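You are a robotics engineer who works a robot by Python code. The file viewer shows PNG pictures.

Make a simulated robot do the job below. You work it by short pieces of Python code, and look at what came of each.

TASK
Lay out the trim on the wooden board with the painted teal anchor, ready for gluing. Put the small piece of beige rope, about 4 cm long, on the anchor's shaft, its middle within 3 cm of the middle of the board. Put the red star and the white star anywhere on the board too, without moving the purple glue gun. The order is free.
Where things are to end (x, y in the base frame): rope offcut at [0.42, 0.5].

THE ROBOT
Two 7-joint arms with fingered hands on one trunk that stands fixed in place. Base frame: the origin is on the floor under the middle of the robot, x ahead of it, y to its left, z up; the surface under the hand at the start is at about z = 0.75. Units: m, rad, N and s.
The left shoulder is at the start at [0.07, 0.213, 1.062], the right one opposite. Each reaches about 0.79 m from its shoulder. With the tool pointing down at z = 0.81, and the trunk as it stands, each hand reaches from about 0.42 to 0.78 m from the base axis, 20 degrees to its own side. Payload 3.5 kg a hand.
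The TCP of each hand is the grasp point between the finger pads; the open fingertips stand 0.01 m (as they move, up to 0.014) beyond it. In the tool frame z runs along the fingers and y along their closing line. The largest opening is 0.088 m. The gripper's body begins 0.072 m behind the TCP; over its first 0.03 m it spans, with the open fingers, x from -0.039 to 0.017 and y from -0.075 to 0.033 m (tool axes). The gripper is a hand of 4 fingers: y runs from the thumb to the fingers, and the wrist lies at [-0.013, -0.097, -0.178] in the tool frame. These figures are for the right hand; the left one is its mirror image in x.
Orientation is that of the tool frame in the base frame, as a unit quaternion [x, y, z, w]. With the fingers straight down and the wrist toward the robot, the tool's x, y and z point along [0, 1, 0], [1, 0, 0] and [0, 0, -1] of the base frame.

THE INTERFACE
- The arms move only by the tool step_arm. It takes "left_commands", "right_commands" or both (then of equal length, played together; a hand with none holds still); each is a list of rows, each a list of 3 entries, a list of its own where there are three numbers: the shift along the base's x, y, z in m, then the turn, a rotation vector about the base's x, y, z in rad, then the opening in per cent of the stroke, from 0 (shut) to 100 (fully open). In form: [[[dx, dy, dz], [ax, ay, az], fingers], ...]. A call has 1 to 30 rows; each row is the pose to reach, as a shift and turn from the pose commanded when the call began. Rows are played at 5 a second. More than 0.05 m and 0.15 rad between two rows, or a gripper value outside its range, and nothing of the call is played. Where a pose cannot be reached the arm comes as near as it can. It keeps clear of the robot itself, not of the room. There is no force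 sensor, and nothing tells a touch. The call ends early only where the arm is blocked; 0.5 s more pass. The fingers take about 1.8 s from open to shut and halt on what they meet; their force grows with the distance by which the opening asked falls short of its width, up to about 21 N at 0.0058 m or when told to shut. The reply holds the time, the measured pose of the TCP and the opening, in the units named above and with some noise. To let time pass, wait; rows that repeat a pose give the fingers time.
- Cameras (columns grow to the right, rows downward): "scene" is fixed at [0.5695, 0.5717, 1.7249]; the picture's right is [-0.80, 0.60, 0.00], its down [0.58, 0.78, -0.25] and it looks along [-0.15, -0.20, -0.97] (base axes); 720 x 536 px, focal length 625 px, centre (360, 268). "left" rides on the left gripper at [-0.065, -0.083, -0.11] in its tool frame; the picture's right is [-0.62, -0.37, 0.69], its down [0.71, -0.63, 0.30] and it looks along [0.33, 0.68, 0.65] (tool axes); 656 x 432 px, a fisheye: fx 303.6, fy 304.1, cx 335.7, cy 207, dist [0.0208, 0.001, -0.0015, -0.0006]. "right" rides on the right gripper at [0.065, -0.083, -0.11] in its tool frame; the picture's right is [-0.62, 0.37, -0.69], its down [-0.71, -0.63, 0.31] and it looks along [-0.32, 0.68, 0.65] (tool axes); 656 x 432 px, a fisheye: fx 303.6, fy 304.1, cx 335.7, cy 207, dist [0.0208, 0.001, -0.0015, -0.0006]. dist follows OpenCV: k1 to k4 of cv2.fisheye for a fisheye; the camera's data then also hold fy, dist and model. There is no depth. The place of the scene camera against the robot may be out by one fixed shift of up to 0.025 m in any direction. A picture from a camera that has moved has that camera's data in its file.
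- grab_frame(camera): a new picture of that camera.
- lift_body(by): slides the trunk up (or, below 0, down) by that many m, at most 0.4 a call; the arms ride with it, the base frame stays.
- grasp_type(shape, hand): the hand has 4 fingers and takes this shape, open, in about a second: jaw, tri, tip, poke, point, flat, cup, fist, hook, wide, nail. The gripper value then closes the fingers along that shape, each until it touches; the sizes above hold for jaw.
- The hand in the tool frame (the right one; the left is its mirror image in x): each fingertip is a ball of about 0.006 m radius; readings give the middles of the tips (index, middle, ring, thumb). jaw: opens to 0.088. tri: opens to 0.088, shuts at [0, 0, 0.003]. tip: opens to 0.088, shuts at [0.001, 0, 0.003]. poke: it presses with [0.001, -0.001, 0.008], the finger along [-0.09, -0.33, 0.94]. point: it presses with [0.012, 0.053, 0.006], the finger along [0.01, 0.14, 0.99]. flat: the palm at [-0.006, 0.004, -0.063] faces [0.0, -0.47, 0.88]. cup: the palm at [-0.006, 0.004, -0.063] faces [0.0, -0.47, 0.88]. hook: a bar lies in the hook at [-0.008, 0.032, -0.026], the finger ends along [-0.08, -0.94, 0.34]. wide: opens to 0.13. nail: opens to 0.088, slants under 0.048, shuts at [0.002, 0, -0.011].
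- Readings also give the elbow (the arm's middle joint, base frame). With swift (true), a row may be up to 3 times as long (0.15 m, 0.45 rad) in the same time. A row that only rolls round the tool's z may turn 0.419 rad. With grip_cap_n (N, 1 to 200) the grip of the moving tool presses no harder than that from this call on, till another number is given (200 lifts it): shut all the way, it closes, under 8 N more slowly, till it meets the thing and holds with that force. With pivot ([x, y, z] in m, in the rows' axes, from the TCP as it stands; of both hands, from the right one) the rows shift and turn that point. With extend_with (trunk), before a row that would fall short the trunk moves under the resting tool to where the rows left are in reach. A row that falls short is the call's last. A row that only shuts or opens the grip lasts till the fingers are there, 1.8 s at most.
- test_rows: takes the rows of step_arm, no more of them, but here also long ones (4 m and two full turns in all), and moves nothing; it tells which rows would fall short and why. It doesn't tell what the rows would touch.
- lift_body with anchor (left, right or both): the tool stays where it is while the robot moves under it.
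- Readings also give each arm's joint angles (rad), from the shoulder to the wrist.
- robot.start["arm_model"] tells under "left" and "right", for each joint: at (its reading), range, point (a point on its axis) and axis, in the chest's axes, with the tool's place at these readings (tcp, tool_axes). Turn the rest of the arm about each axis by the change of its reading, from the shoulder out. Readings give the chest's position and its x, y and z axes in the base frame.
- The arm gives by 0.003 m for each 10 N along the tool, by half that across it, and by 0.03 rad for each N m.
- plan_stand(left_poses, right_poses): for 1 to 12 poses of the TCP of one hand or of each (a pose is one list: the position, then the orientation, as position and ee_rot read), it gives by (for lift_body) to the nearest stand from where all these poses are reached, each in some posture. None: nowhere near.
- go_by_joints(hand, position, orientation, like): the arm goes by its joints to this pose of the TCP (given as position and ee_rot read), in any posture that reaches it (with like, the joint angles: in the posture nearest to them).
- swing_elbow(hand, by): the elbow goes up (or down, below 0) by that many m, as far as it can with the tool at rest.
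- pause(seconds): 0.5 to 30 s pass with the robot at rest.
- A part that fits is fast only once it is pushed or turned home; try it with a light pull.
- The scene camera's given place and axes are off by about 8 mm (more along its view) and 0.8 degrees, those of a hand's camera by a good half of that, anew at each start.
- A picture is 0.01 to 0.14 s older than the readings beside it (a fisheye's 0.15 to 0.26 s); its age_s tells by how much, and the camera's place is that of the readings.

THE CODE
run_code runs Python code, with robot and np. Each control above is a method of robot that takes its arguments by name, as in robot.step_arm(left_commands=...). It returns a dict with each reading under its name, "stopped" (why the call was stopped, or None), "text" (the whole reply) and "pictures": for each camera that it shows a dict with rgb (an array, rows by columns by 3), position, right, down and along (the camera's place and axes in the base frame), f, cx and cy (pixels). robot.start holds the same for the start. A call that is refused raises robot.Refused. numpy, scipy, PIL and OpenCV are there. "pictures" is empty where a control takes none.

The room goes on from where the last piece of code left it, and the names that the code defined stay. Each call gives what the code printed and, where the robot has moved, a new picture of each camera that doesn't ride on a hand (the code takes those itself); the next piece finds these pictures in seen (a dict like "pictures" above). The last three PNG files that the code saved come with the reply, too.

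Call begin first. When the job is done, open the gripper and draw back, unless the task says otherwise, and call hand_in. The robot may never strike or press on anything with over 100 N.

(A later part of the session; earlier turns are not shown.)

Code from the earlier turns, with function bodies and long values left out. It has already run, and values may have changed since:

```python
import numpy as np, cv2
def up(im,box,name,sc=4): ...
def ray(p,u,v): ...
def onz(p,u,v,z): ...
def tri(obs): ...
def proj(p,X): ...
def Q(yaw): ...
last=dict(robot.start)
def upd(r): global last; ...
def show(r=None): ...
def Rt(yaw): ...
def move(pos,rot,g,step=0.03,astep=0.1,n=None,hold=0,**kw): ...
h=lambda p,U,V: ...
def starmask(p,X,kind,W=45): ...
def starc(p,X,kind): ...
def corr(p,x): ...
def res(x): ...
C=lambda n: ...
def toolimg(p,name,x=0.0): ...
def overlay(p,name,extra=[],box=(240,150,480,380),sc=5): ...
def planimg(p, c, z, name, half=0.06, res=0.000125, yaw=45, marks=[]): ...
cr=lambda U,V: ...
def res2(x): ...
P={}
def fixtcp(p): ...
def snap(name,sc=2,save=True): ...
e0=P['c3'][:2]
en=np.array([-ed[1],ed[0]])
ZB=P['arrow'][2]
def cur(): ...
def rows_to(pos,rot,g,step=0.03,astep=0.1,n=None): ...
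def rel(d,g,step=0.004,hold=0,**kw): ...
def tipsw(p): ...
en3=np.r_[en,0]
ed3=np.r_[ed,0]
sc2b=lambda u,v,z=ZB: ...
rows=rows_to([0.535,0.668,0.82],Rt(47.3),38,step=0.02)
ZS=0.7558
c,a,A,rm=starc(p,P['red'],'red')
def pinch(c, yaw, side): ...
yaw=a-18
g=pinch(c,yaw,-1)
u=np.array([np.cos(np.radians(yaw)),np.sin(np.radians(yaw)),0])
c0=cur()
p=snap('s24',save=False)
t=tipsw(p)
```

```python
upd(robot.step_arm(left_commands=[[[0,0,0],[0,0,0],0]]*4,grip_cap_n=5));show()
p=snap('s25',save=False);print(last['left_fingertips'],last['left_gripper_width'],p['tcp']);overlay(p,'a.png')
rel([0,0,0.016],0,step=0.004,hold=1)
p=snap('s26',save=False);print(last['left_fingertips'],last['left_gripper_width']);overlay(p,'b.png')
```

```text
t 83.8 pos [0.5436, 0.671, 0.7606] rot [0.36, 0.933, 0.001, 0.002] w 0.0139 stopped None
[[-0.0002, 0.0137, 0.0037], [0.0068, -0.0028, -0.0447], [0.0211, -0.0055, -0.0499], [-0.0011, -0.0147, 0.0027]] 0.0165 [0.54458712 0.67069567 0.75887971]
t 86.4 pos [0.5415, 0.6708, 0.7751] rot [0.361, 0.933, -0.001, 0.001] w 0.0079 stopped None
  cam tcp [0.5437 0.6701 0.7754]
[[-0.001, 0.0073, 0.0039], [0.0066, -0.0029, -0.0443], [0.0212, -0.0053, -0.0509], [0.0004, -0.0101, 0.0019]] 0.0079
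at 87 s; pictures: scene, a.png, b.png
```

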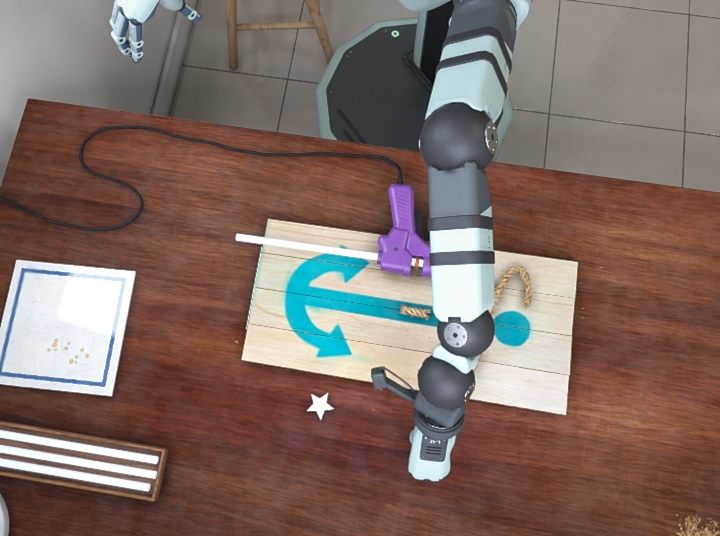

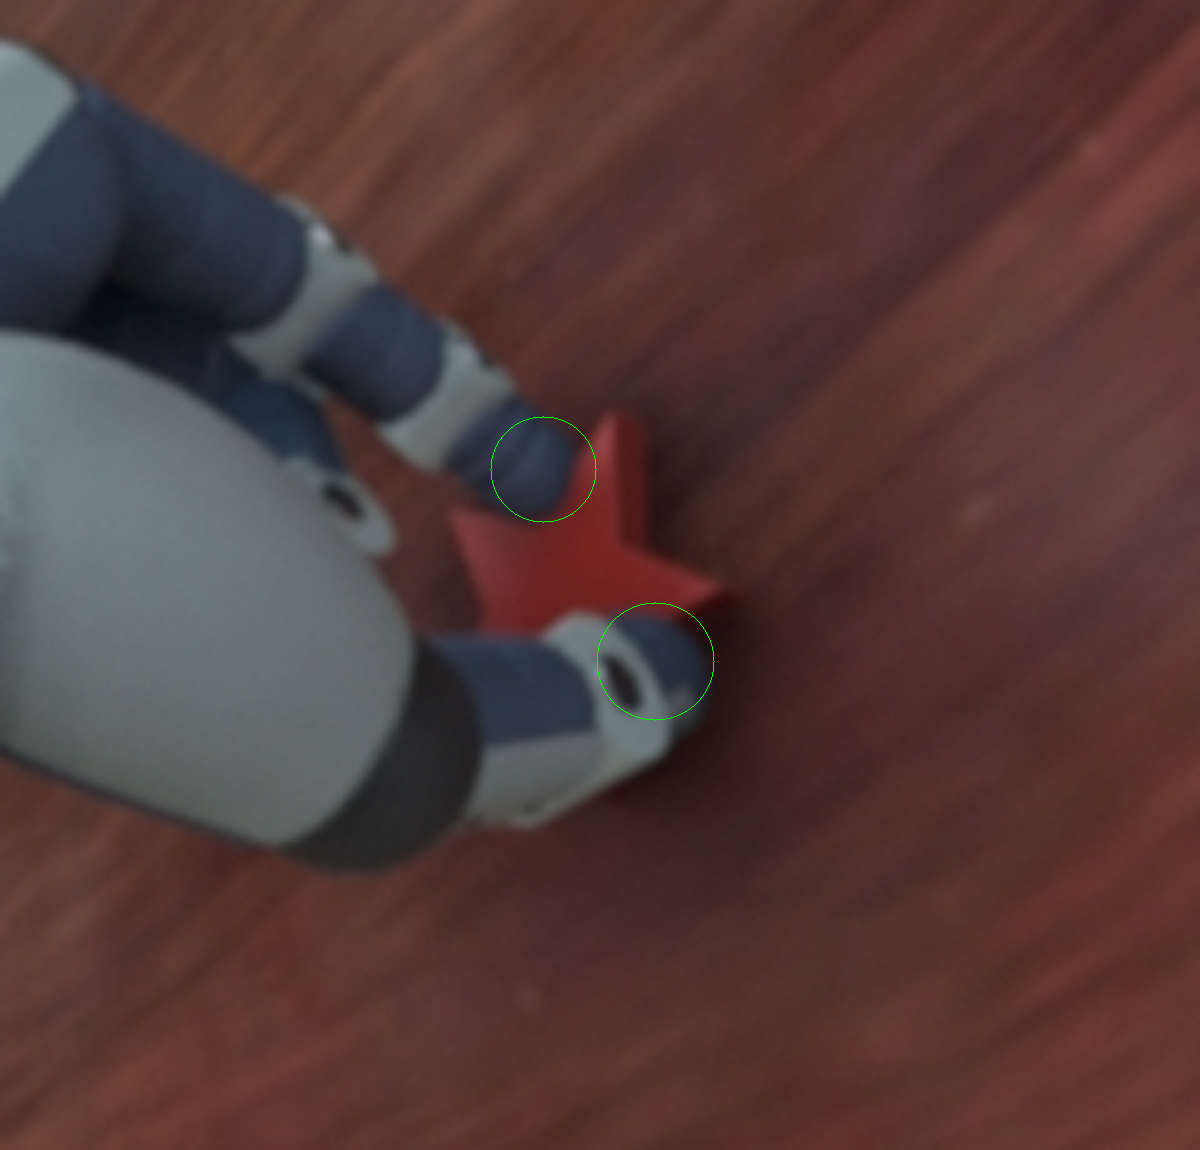

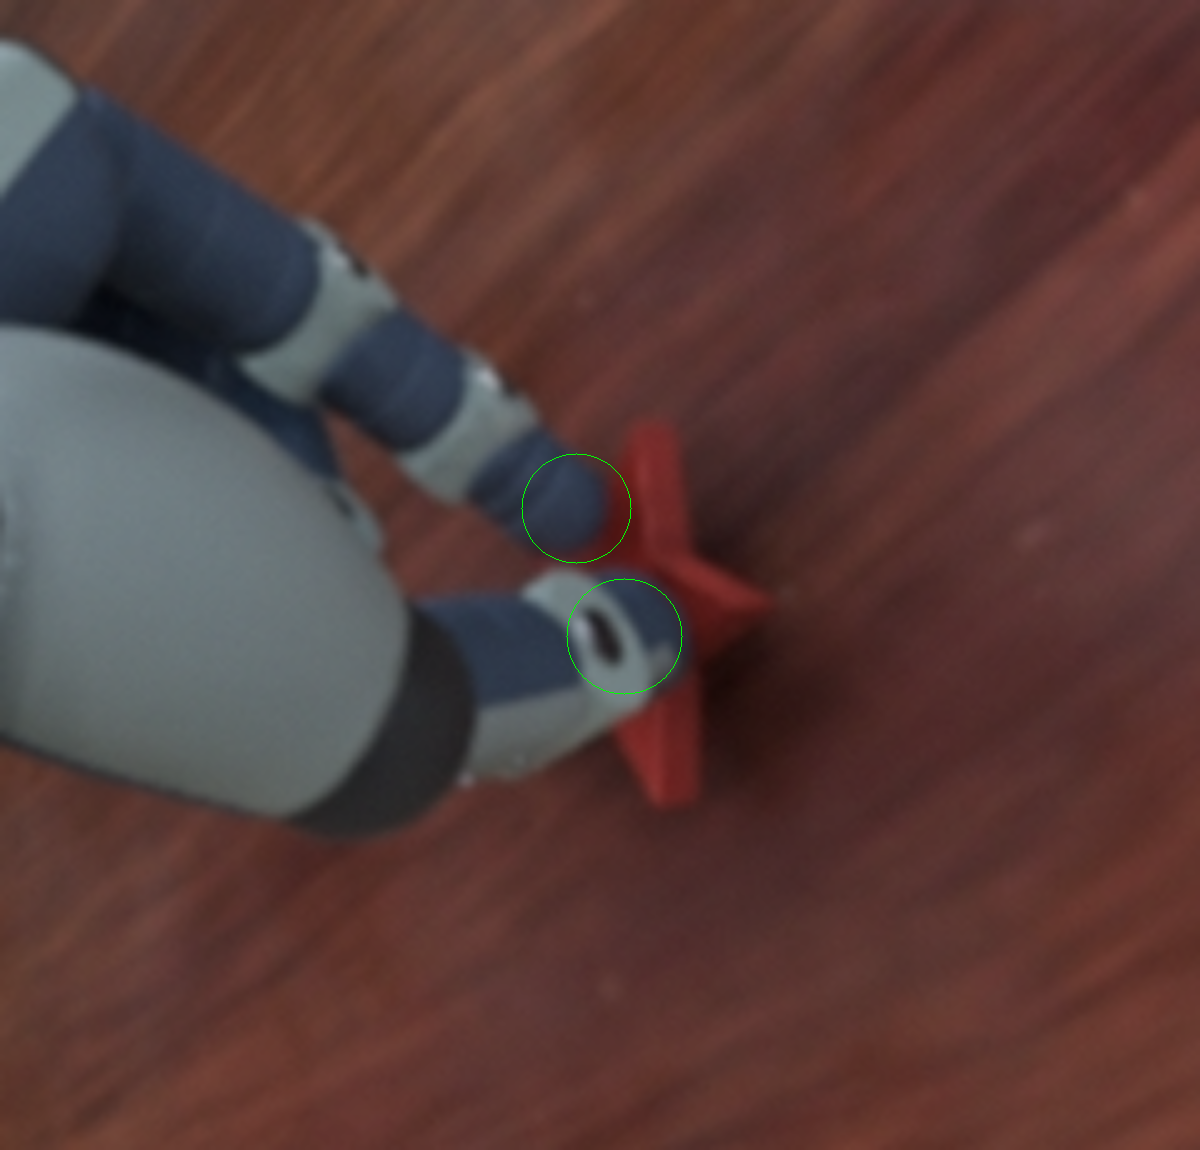

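```python
rel([0,0,-0.009],0,step=0.002,hold=1)
p=snap('s27',save=False);print(last['left_fingertips'],last['left_gripper_width']);overlay(p,'a.png')
upd(robot.step_arm(left_commands=[[[0,0,0],[0,0,0],gg] for gg in (10,16,22,28,34,38,38)]));show()
rel([0,0,0.05],38,step=0.008)
upd(robot.grasp_type(shape='nail',hand='left'))
rel([0,0,0],36,hold=3)
p=snap('s28')
c,a,A,rm=starc(p,P['red'],'red');print(c,a,A,rm,last['left_fingertips'])
```

```text
t 88.2 pos [0.5431, 0.6686, 0.7655] rot [0.36, 0.933, 0.0, 0.001] w 0.0078 stopped None
  cam tcp [0.5441 0.6707 0.7659]
[[-0.001, 0.0073, 0.0039], [0.0066, -0.0029, -0.0443], [0.0212, -0.0053, -0.0509], [0.0004, -0.0101, 0.0019]] 0.0078
t 91.1 pos [0.5431, 0.6685, 0.7655] rot [0.361, 0.933, -0.001, 0.001] w 0.0334 stopped None
t 93.0 pos [0.5445, 0.6699, 0.8152] rot [0.361, 0.933, -0.001, 0.001] w 0.0343 stopped None
  cam tcp [0.5456 0.6714 0.8154]
t 96.0 pos [0.5444, 0.6698, 0.815] rot [0.361, 0.933, -0.001, 0.001] w 0.0325 stopped None
  cam tcp [0.5455 0.6713 0.8152]
[0.54092015 0.673472   0.75582527] 63.5061188760915 0.0005679177 0.01918445175339739 [[-0.0006, 0.0211, -0.0111], [0.0088, -0.0024, -0.0407], [0.0203, -0.0064, -0.0466], [-0.0012, -0.0233, -0.0112]]
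at 97 s; pictures: scene, a.png, s28.png
```

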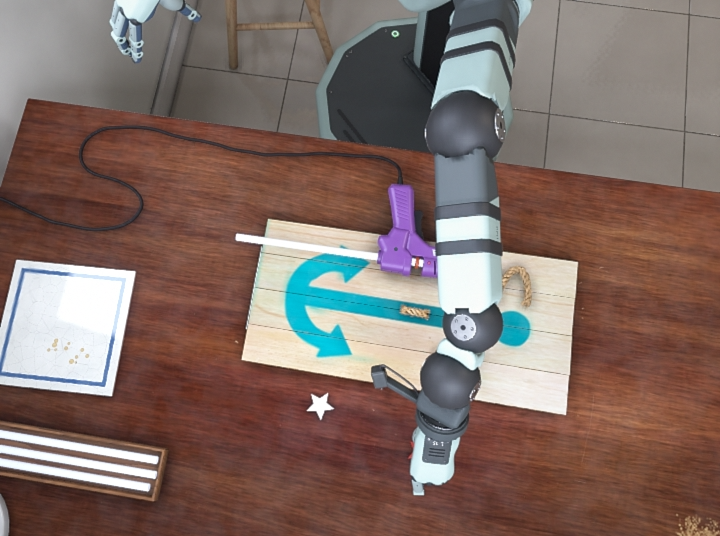

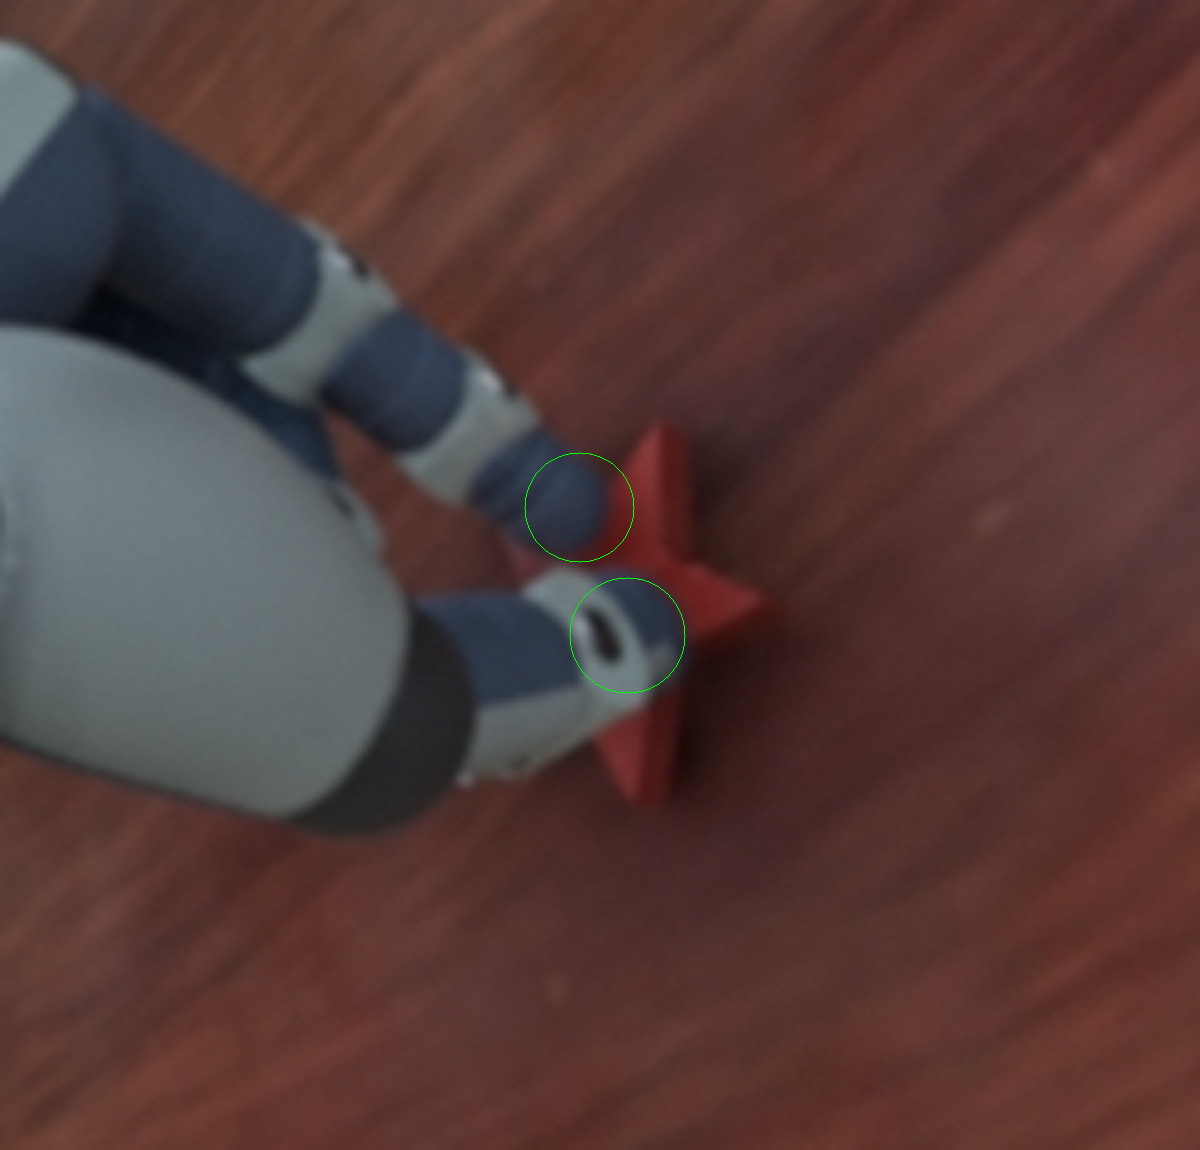

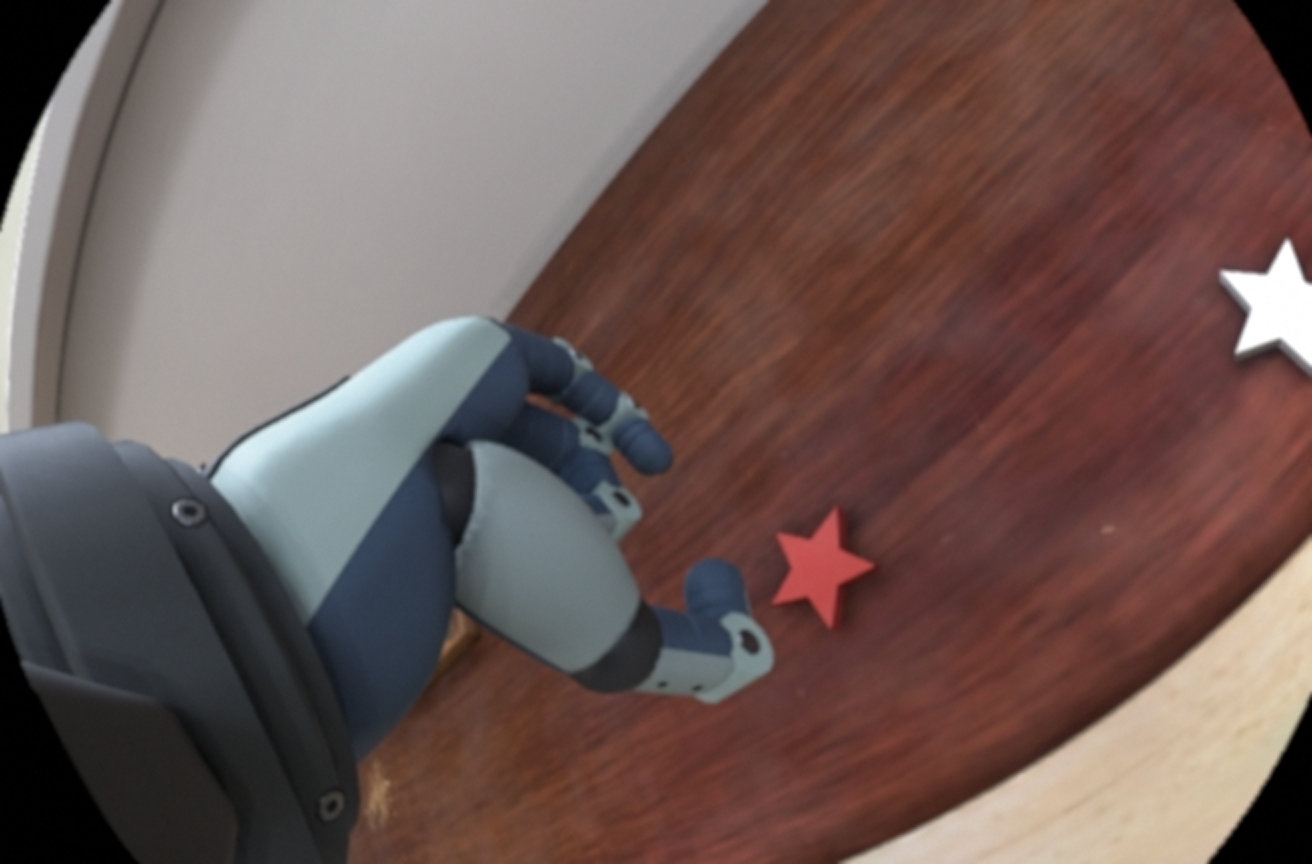

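```python
yaw=a-18;g=pinch(c,yaw,-1);u=np.array([np.cos(np.radians(yaw)),np.sin(np.radians(yaw)),0]);print(yaw,g)
rel([0,0,0],42,hold=1)
ft=np.array(last['left_fingertips']);mid=(ft[0]+ft[3])/2;print(ft,mid)
off=Rt(yaw).apply(mid);T0=g-off*[1,1,0]
print(robot.test_rows(left_commands=rows_to([T0[0],T0[1],0.744],Rt(yaw),42))['text'])
move([T0[0],T0[1],0.77],Rt(yaw),42,step=0.008,hold=1)
rel(np.array([T0[0],T0[1],0.752])-cur(),42,step=0.003,hold=1)
p=snap('s29',save=False);t=tipsw(p);print(last['left_fingertips'],t[[0,3]]);overlay(p,'a.png')
planimg(p,c,ZS,'b.png',half=0.04,res=0.0001,yaw=yaw,marks=[t[0],t[3]])
```

```text
45.5061188760915 [0.54462944 0.66982766 0.        ]
t 97.3 pos [0.5444, 0.6698, 0.815] rot [0.361, 0.933, -0.001, 0.001] w 0.0373 stopped None
  cam tcp [0.5455 0.6713 0.8152]
[[-0.0008  0.0248 -0.0099]
 [ 0.0088 -0.0024 -0.0407]
 [ 0.0203 -0.0064 -0.0466]
 [-0.0011 -0.0241 -0.0112]] [-0.00095  0.00035 -0.01055]
every row is in reach
left fingertips at the last pose, as now bent (base frame): [[0.559, 0.687, 0.755], [0.533, 0.673, 0.785], [0.522, 0.68, 0.791], [0.524, 0.651, 0.756]]
t 98.9 pos [0.5422, 0.6688, 0.7702] rot [0.379, 0.925, 0.001, -0.001] w 0.0373 stopped None
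t 100.6 pos [0.5435, 0.6696, 0.7525] rot [0.379, 0.925, 0.001, -0.001] w 0.0373 stopped None
  cam tcp [0.5437 0.6692 0.7522]
[[-0.0008, 0.0248, -0.0099], [0.0088, -0.0024, -0.0407], [0.0203, -0.0064, -0.0466], [-0.0011, -0.0241, -0.0112]] [[0.56218731 0.68741603 0.76178576]
 [0.52809103 0.65236061 0.76303153]]
at 101 s; pictures: scene, a.png, b.png
```

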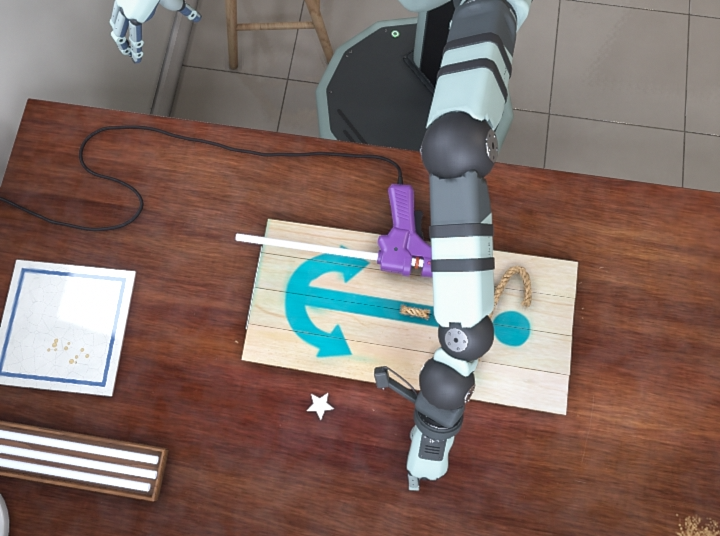

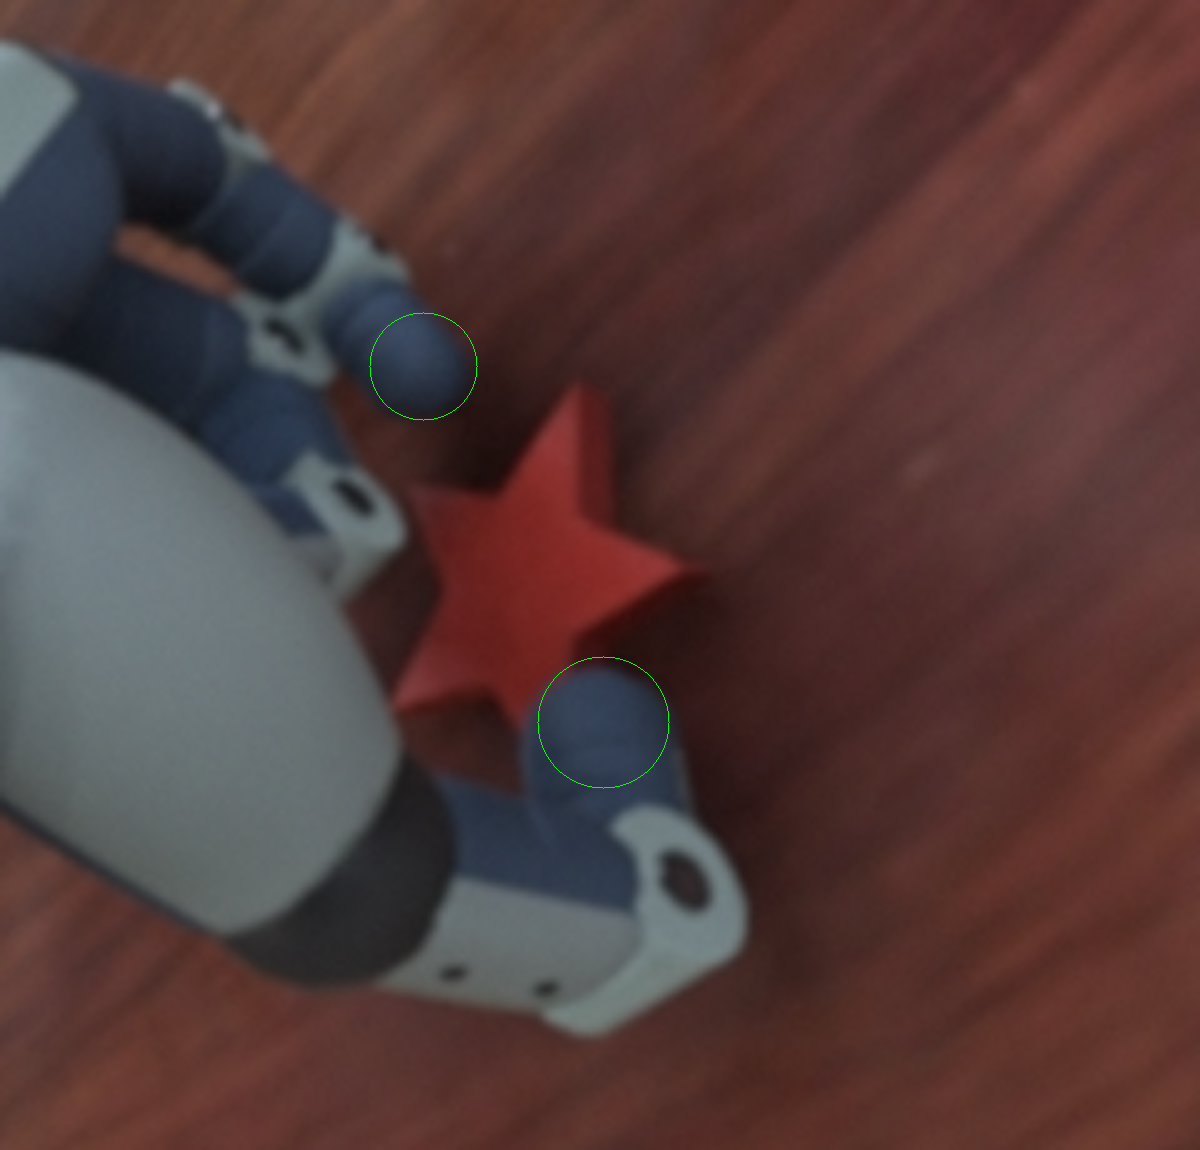

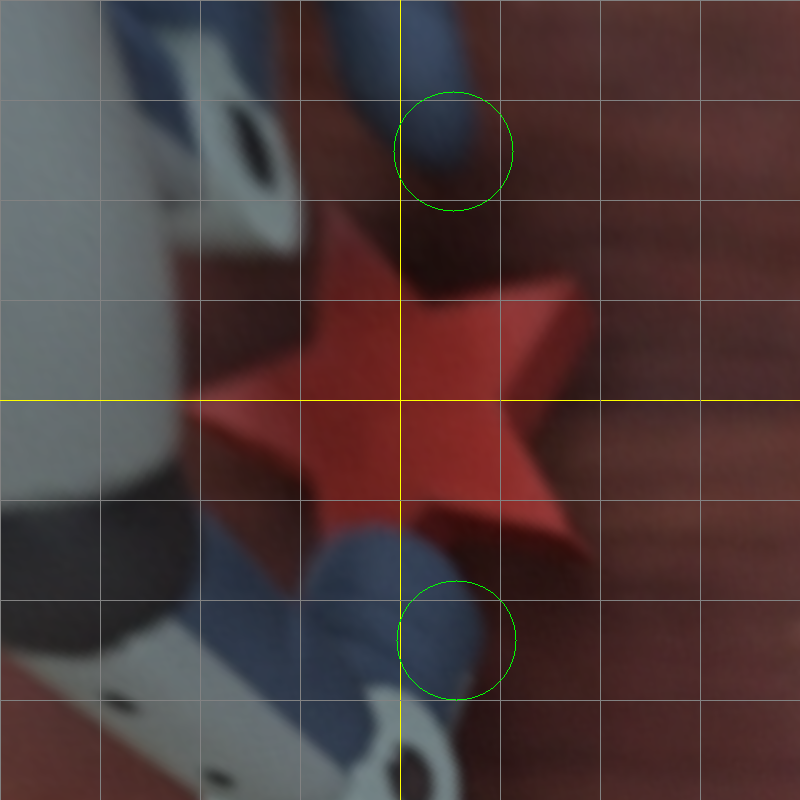

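```python
rt=np.array([u[1],-u[0],0])
def feat(p,box):
    x0,y0,x1,y1=box;return cv2.cvtColor(p['rgb'][y0:y1,x0:x1],cv2.COLOR_RGB2GRAY).astype(np.float32)
def flow(pa,pb,box=(400,150,560,330)):
    A,B=feat(pa,box),feat(pb,box)
    Wm=np.eye(2,3,dtype=np.float32)
    try: _,Wm=cv2.findTransformECC(A,B,Wm,cv2.MOTION_TRANSLATION,(3,100,1e-5),None,5)
    except Exception as e: return None
    return Wm[:,2].round(2)
prev=p
for i,dz in enumerate((0.002,0.002,0.0015,0.0015)):
    rel(np.array([0,0,-dz])-(0.0008*rt if i==0 else 0),42,hold=1)
    q_=snap('tmp',save=False);print('   flow',flow(prev,q_),last['left_fingertips'][0],last['left_fingertips'][3]);prev=q_
overlay(q_,'a.png')
```

```text
t 101.9 pos [0.5427, 0.6703, 0.7518] rot [0.379, 0.925, 0.001, -0.001] w 0.0373 stopped None
  cam tcp [0.5428 0.6703 0.7503]
   flow [-1.44 -2.36] [-0.0008, 0.0248, -0.0099] [-0.0011, -0.0241, -0.0112]
t 103.0 pos [0.5422, 0.6714, 0.7472] rot [0.379, 0.925, 0.001, -0.001] w 0.0373 stopped None
  cam tcp [0.5437 0.6703 0.7481]
   flow [ 0.28 -1.63] [-0.0008, 0.0248, -0.0099] [-0.0011, -0.0241, -0.0112]
t 104.0 pos [0.5437, 0.6706, 0.7476] rot [0.379, 0.925, 0.001, -0.001] w 0.0373 stopped None
  cam tcp [0.5428 0.6707 0.7477]
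   flow [-1.92 -0.67] [-0.0008, 0.0248, -0.0099] [-0.0011, -0.0241, -0.0112]
t 105.0 pos [0.5422, 0.6695, 0.7456] rot [0.379, 0.925, 0.001, 0.0] w 0.0375 stopped None
  cam tcp [0.543  0.67   0.7456]
   flow [-1.19 -0.3 ] [-0.0009, 0.0241, -0.0109] [-0.0011, -0.0241, -0.0112]
at 106 s; pictures: scene, a.png
```

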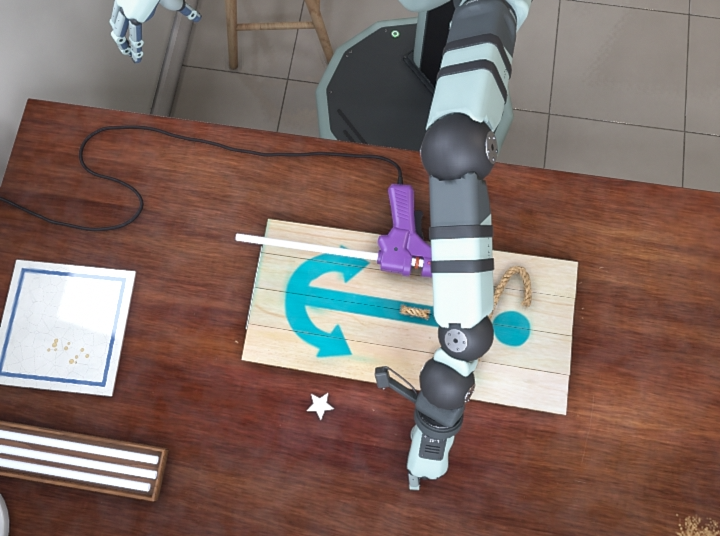

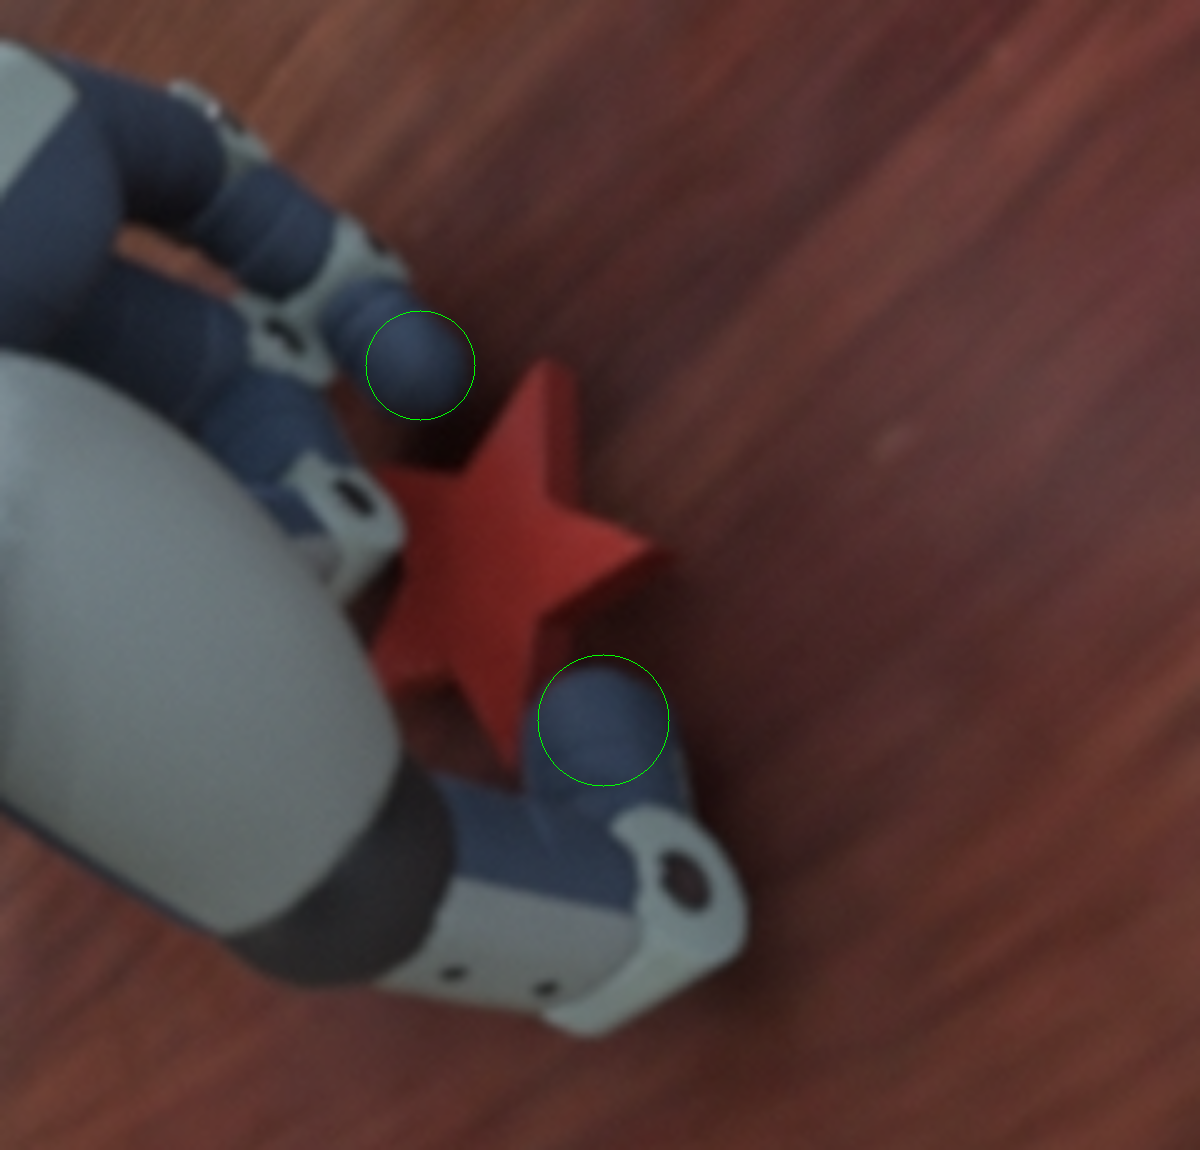

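```python
rel([0,0,-0.001],42,hold=1);print(last['left_fingertips'])
upd(robot.step_arm(left_commands=[[[0,0,0],[0,0,0],0]]*4,grip_cap_n=5));show()
p=snap('s30',save=False);print(last['left_fingertips'],last['left_gripper_width'],p['tcp']);overlay(p,'a.png')
rel([0,0,0.012],0,step=0.004,hold=1)
p=snap('s31',save=False);print(last['left_fingertips'],last['left_gripper_width']);overlay(p,'b.png')
```

```text
t 106.0 pos [0.5422, 0.6694, 0.7453] rot [0.379, 0.925, 0.001, 0.0] w 0.0377 stopped None
  cam tcp [0.5428 0.6698 0.7452]
[[-0.001, 0.0253, -0.0116], [0.0088, -0.0024, -0.0407], [0.0203, -0.0064, -0.0466], [-0.0011, -0.0241, -0.0112]]
t 107.3 pos [0.5427, 0.669, 0.7461] rot [0.378, 0.926, 0.002, 0.001] w 0.0169 stopped None
[[-0.0029, 0.0123, -0.0112], [0.0071, -0.003, -0.0439], [0.0205, -0.0057, -0.0502], [-0.002, -0.0166, -0.0116]] 0.0163 [0.54263856 0.66969749 0.74504561]
t 108.8 pos [0.5433, 0.6691, 0.7561] rot [0.378, 0.926, 0.0, 0.0] w 0.0159 stopped None
  cam tcp [0.5428 0.6709 0.7557]
[[-0.0013, 0.0132, -0.0101], [0.0072, -0.0019, -0.0482], [0.0213, -0.0054, -0.0525], [-0.002, -0.0166, -0.0116]] 0.0159
at 109 s; pictures: scene, a.png, b.png
```

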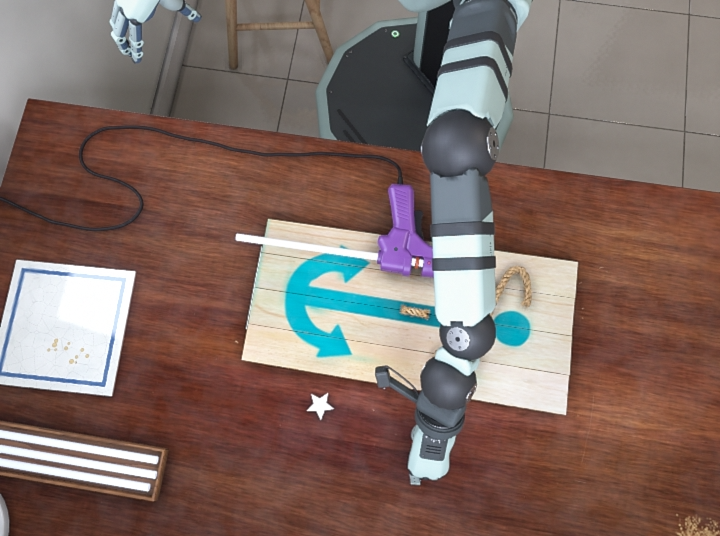

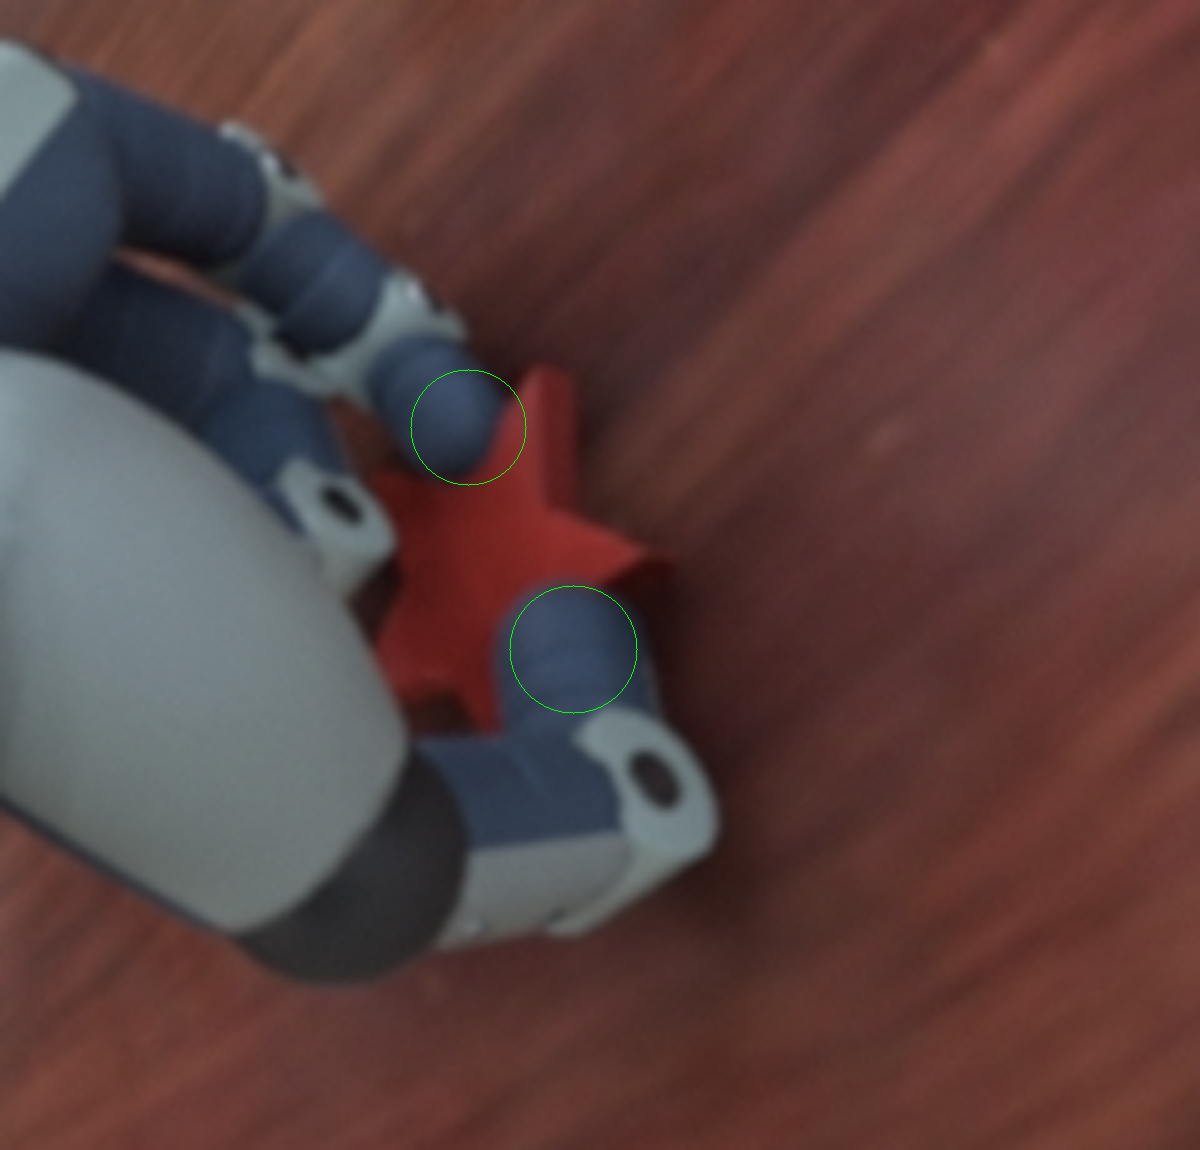

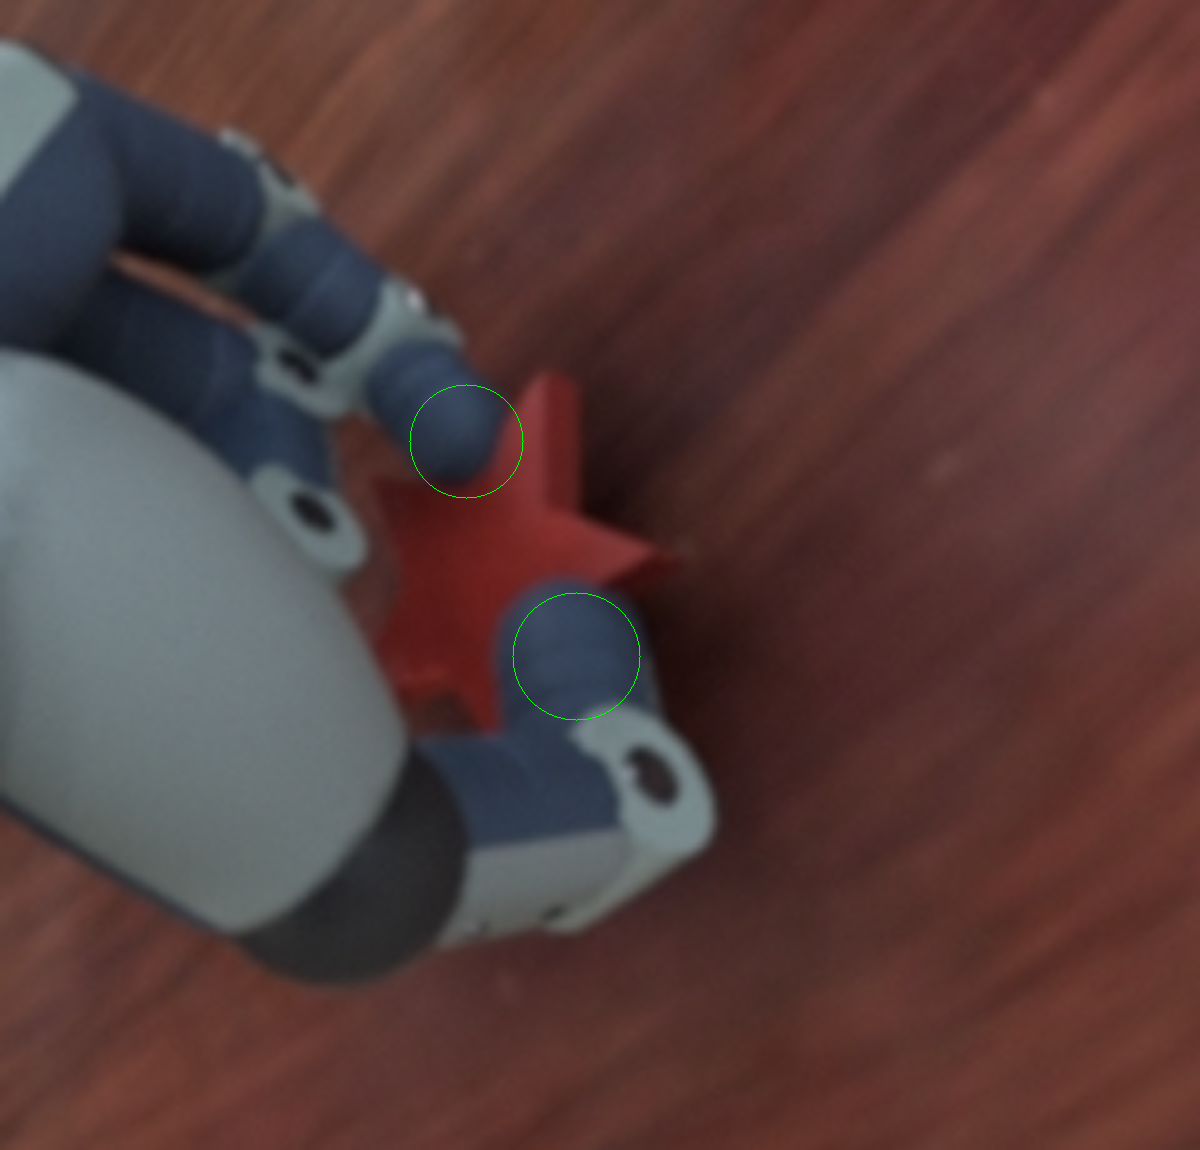

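```python
rel([0,0,0.04],0,step=0.008)
B0=np.array([0.42,0.5,0])
tr=B0+0.008*ed3+0.075*en3;print(tr)
move([tr[0],tr[1],0.797],Rt(yaw),0,step=0.01,hold=1)
move([tr[0],tr[1],0.775],Rt(yaw),0,step=0.005,hold=1)
p=snap('s32');print(p['tcp'],last['left_fingertips'])
```

```text
t 110.8 pos [0.5433, 0.6705, 0.796] rot [0.378, 0.926, 0.0, 0.0] w 0.0158 stopped None
  cam tcp [0.5438 0.6705 0.7961]
[0.4793926  0.54649214 0.        ]
t 114.2 pos [0.4756, 0.5445, 0.7952] rot [0.378, 0.926, 0.0, 0.0] w 0.0163 stopped None
t 115.5 pos [0.4794, 0.5468, 0.7744] rot [0.378, 0.926, 0.0, 0.0] w 0.0163 stopped None
[0.48085197 0.54557706 0.7742    ] [[-0.0033, 0.0117, -0.0103], [0.0072, -0.0019, -0.0482], [0.0206, -0.004, -0.0537], [-0.0006, -0.0157, -0.0114]]
at 116 s; pictures: scene, s32.png
```

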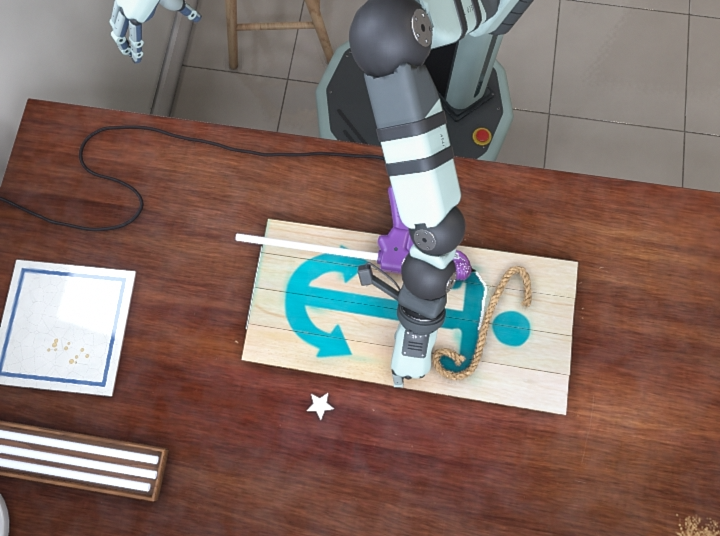

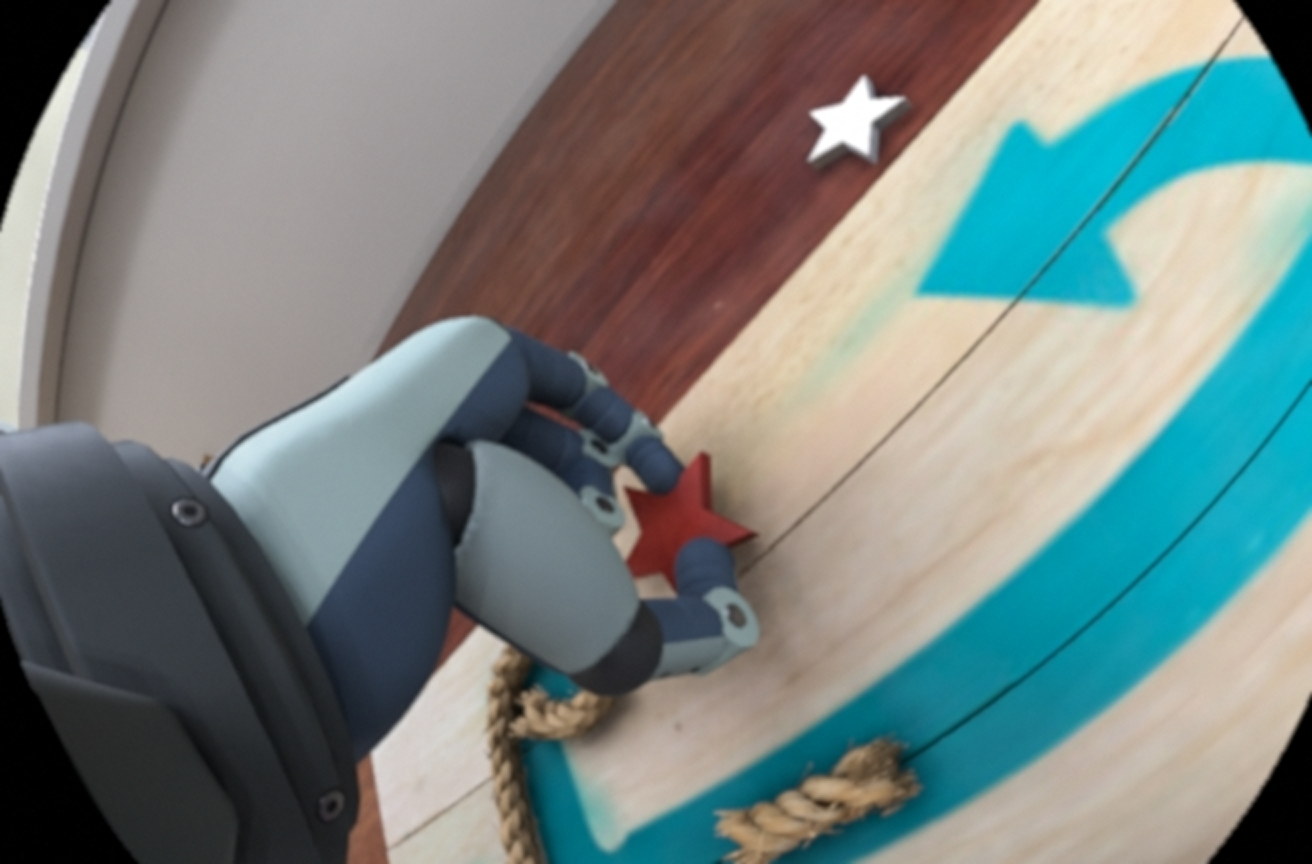

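```python
rel([0,0,0.7675-cur()[2]],0,step=0.0015,hold=2);print(last['left_fingertips'])
upd(robot.step_arm(left_commands=[[[0,0,0],[0,0,0],gg] for gg in (16,20,24,28,32,36,40,40)]));show()
p=snap('s33',save=False);overlay(p,'a.png')
rel([0,0,0.02],40,step=0.004)
rel([0,0,0.03],40,step=0.01)
move([0.615,0.525,0.815],Rt(39.3),40,step=0.02,hold=1)
p=snap('s34')
c,a,A,rm=starc(p,P['white'],'white');print(c,a,A,rm,last['left_fingertips'],(c[:2]-e0)@en)
toolimg(p,'b.png',x=-0.008)
```

```text
t 117.5 pos [0.4801, 0.5464, 0.7689] rot [0.378, 0.926, 0.0, 0.0] w 0.0152 stopped None
  cam tcp [0.4805 0.5446 0.77  ]
[[-0.0028, 0.0125, -0.0102], [0.0072, -0.0019, -0.0482], [0.0206, -0.004, -0.0537], [-0.0006, -0.0157, -0.0114]]
t 120.1 pos [0.4804, 0.5465, 0.7686] rot [0.378, 0.926, 0.0, 0.0] w 0.0342 stopped None
t 121.9 pos [0.4808, 0.5461, 0.7882] rot [0.378, 0.926, 0.0, 0.0] w 0.0342 stopped None
  cam tcp [0.4817 0.5457 0.7884]
t 123.1 pos [0.4798, 0.5446, 0.8188] rot [0.378, 0.926, 0.0, 0.0] w 0.0342 stopped None
  cam tcp [0.4804 0.5452 0.819 ]
t 125.0 pos [0.615, 0.5254, 0.8141] rot [0.431, 0.903, 0.0, -0.002] w 0.0342 stopped None
[0.62285428 0.52822053 0.75591264] 57.24751964175353 0.0006133384 0.020402580243590977 [[-0.0013, 0.0224, -0.0096], [0.0068, -0.0025, -0.0408], [0.0205, -0.0055, -0.0474], [-0.001, -0.0242, -0.011]] 0.04784132495864231
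at 125 s; pictures: scene, a.png, s34.png, b.png
```

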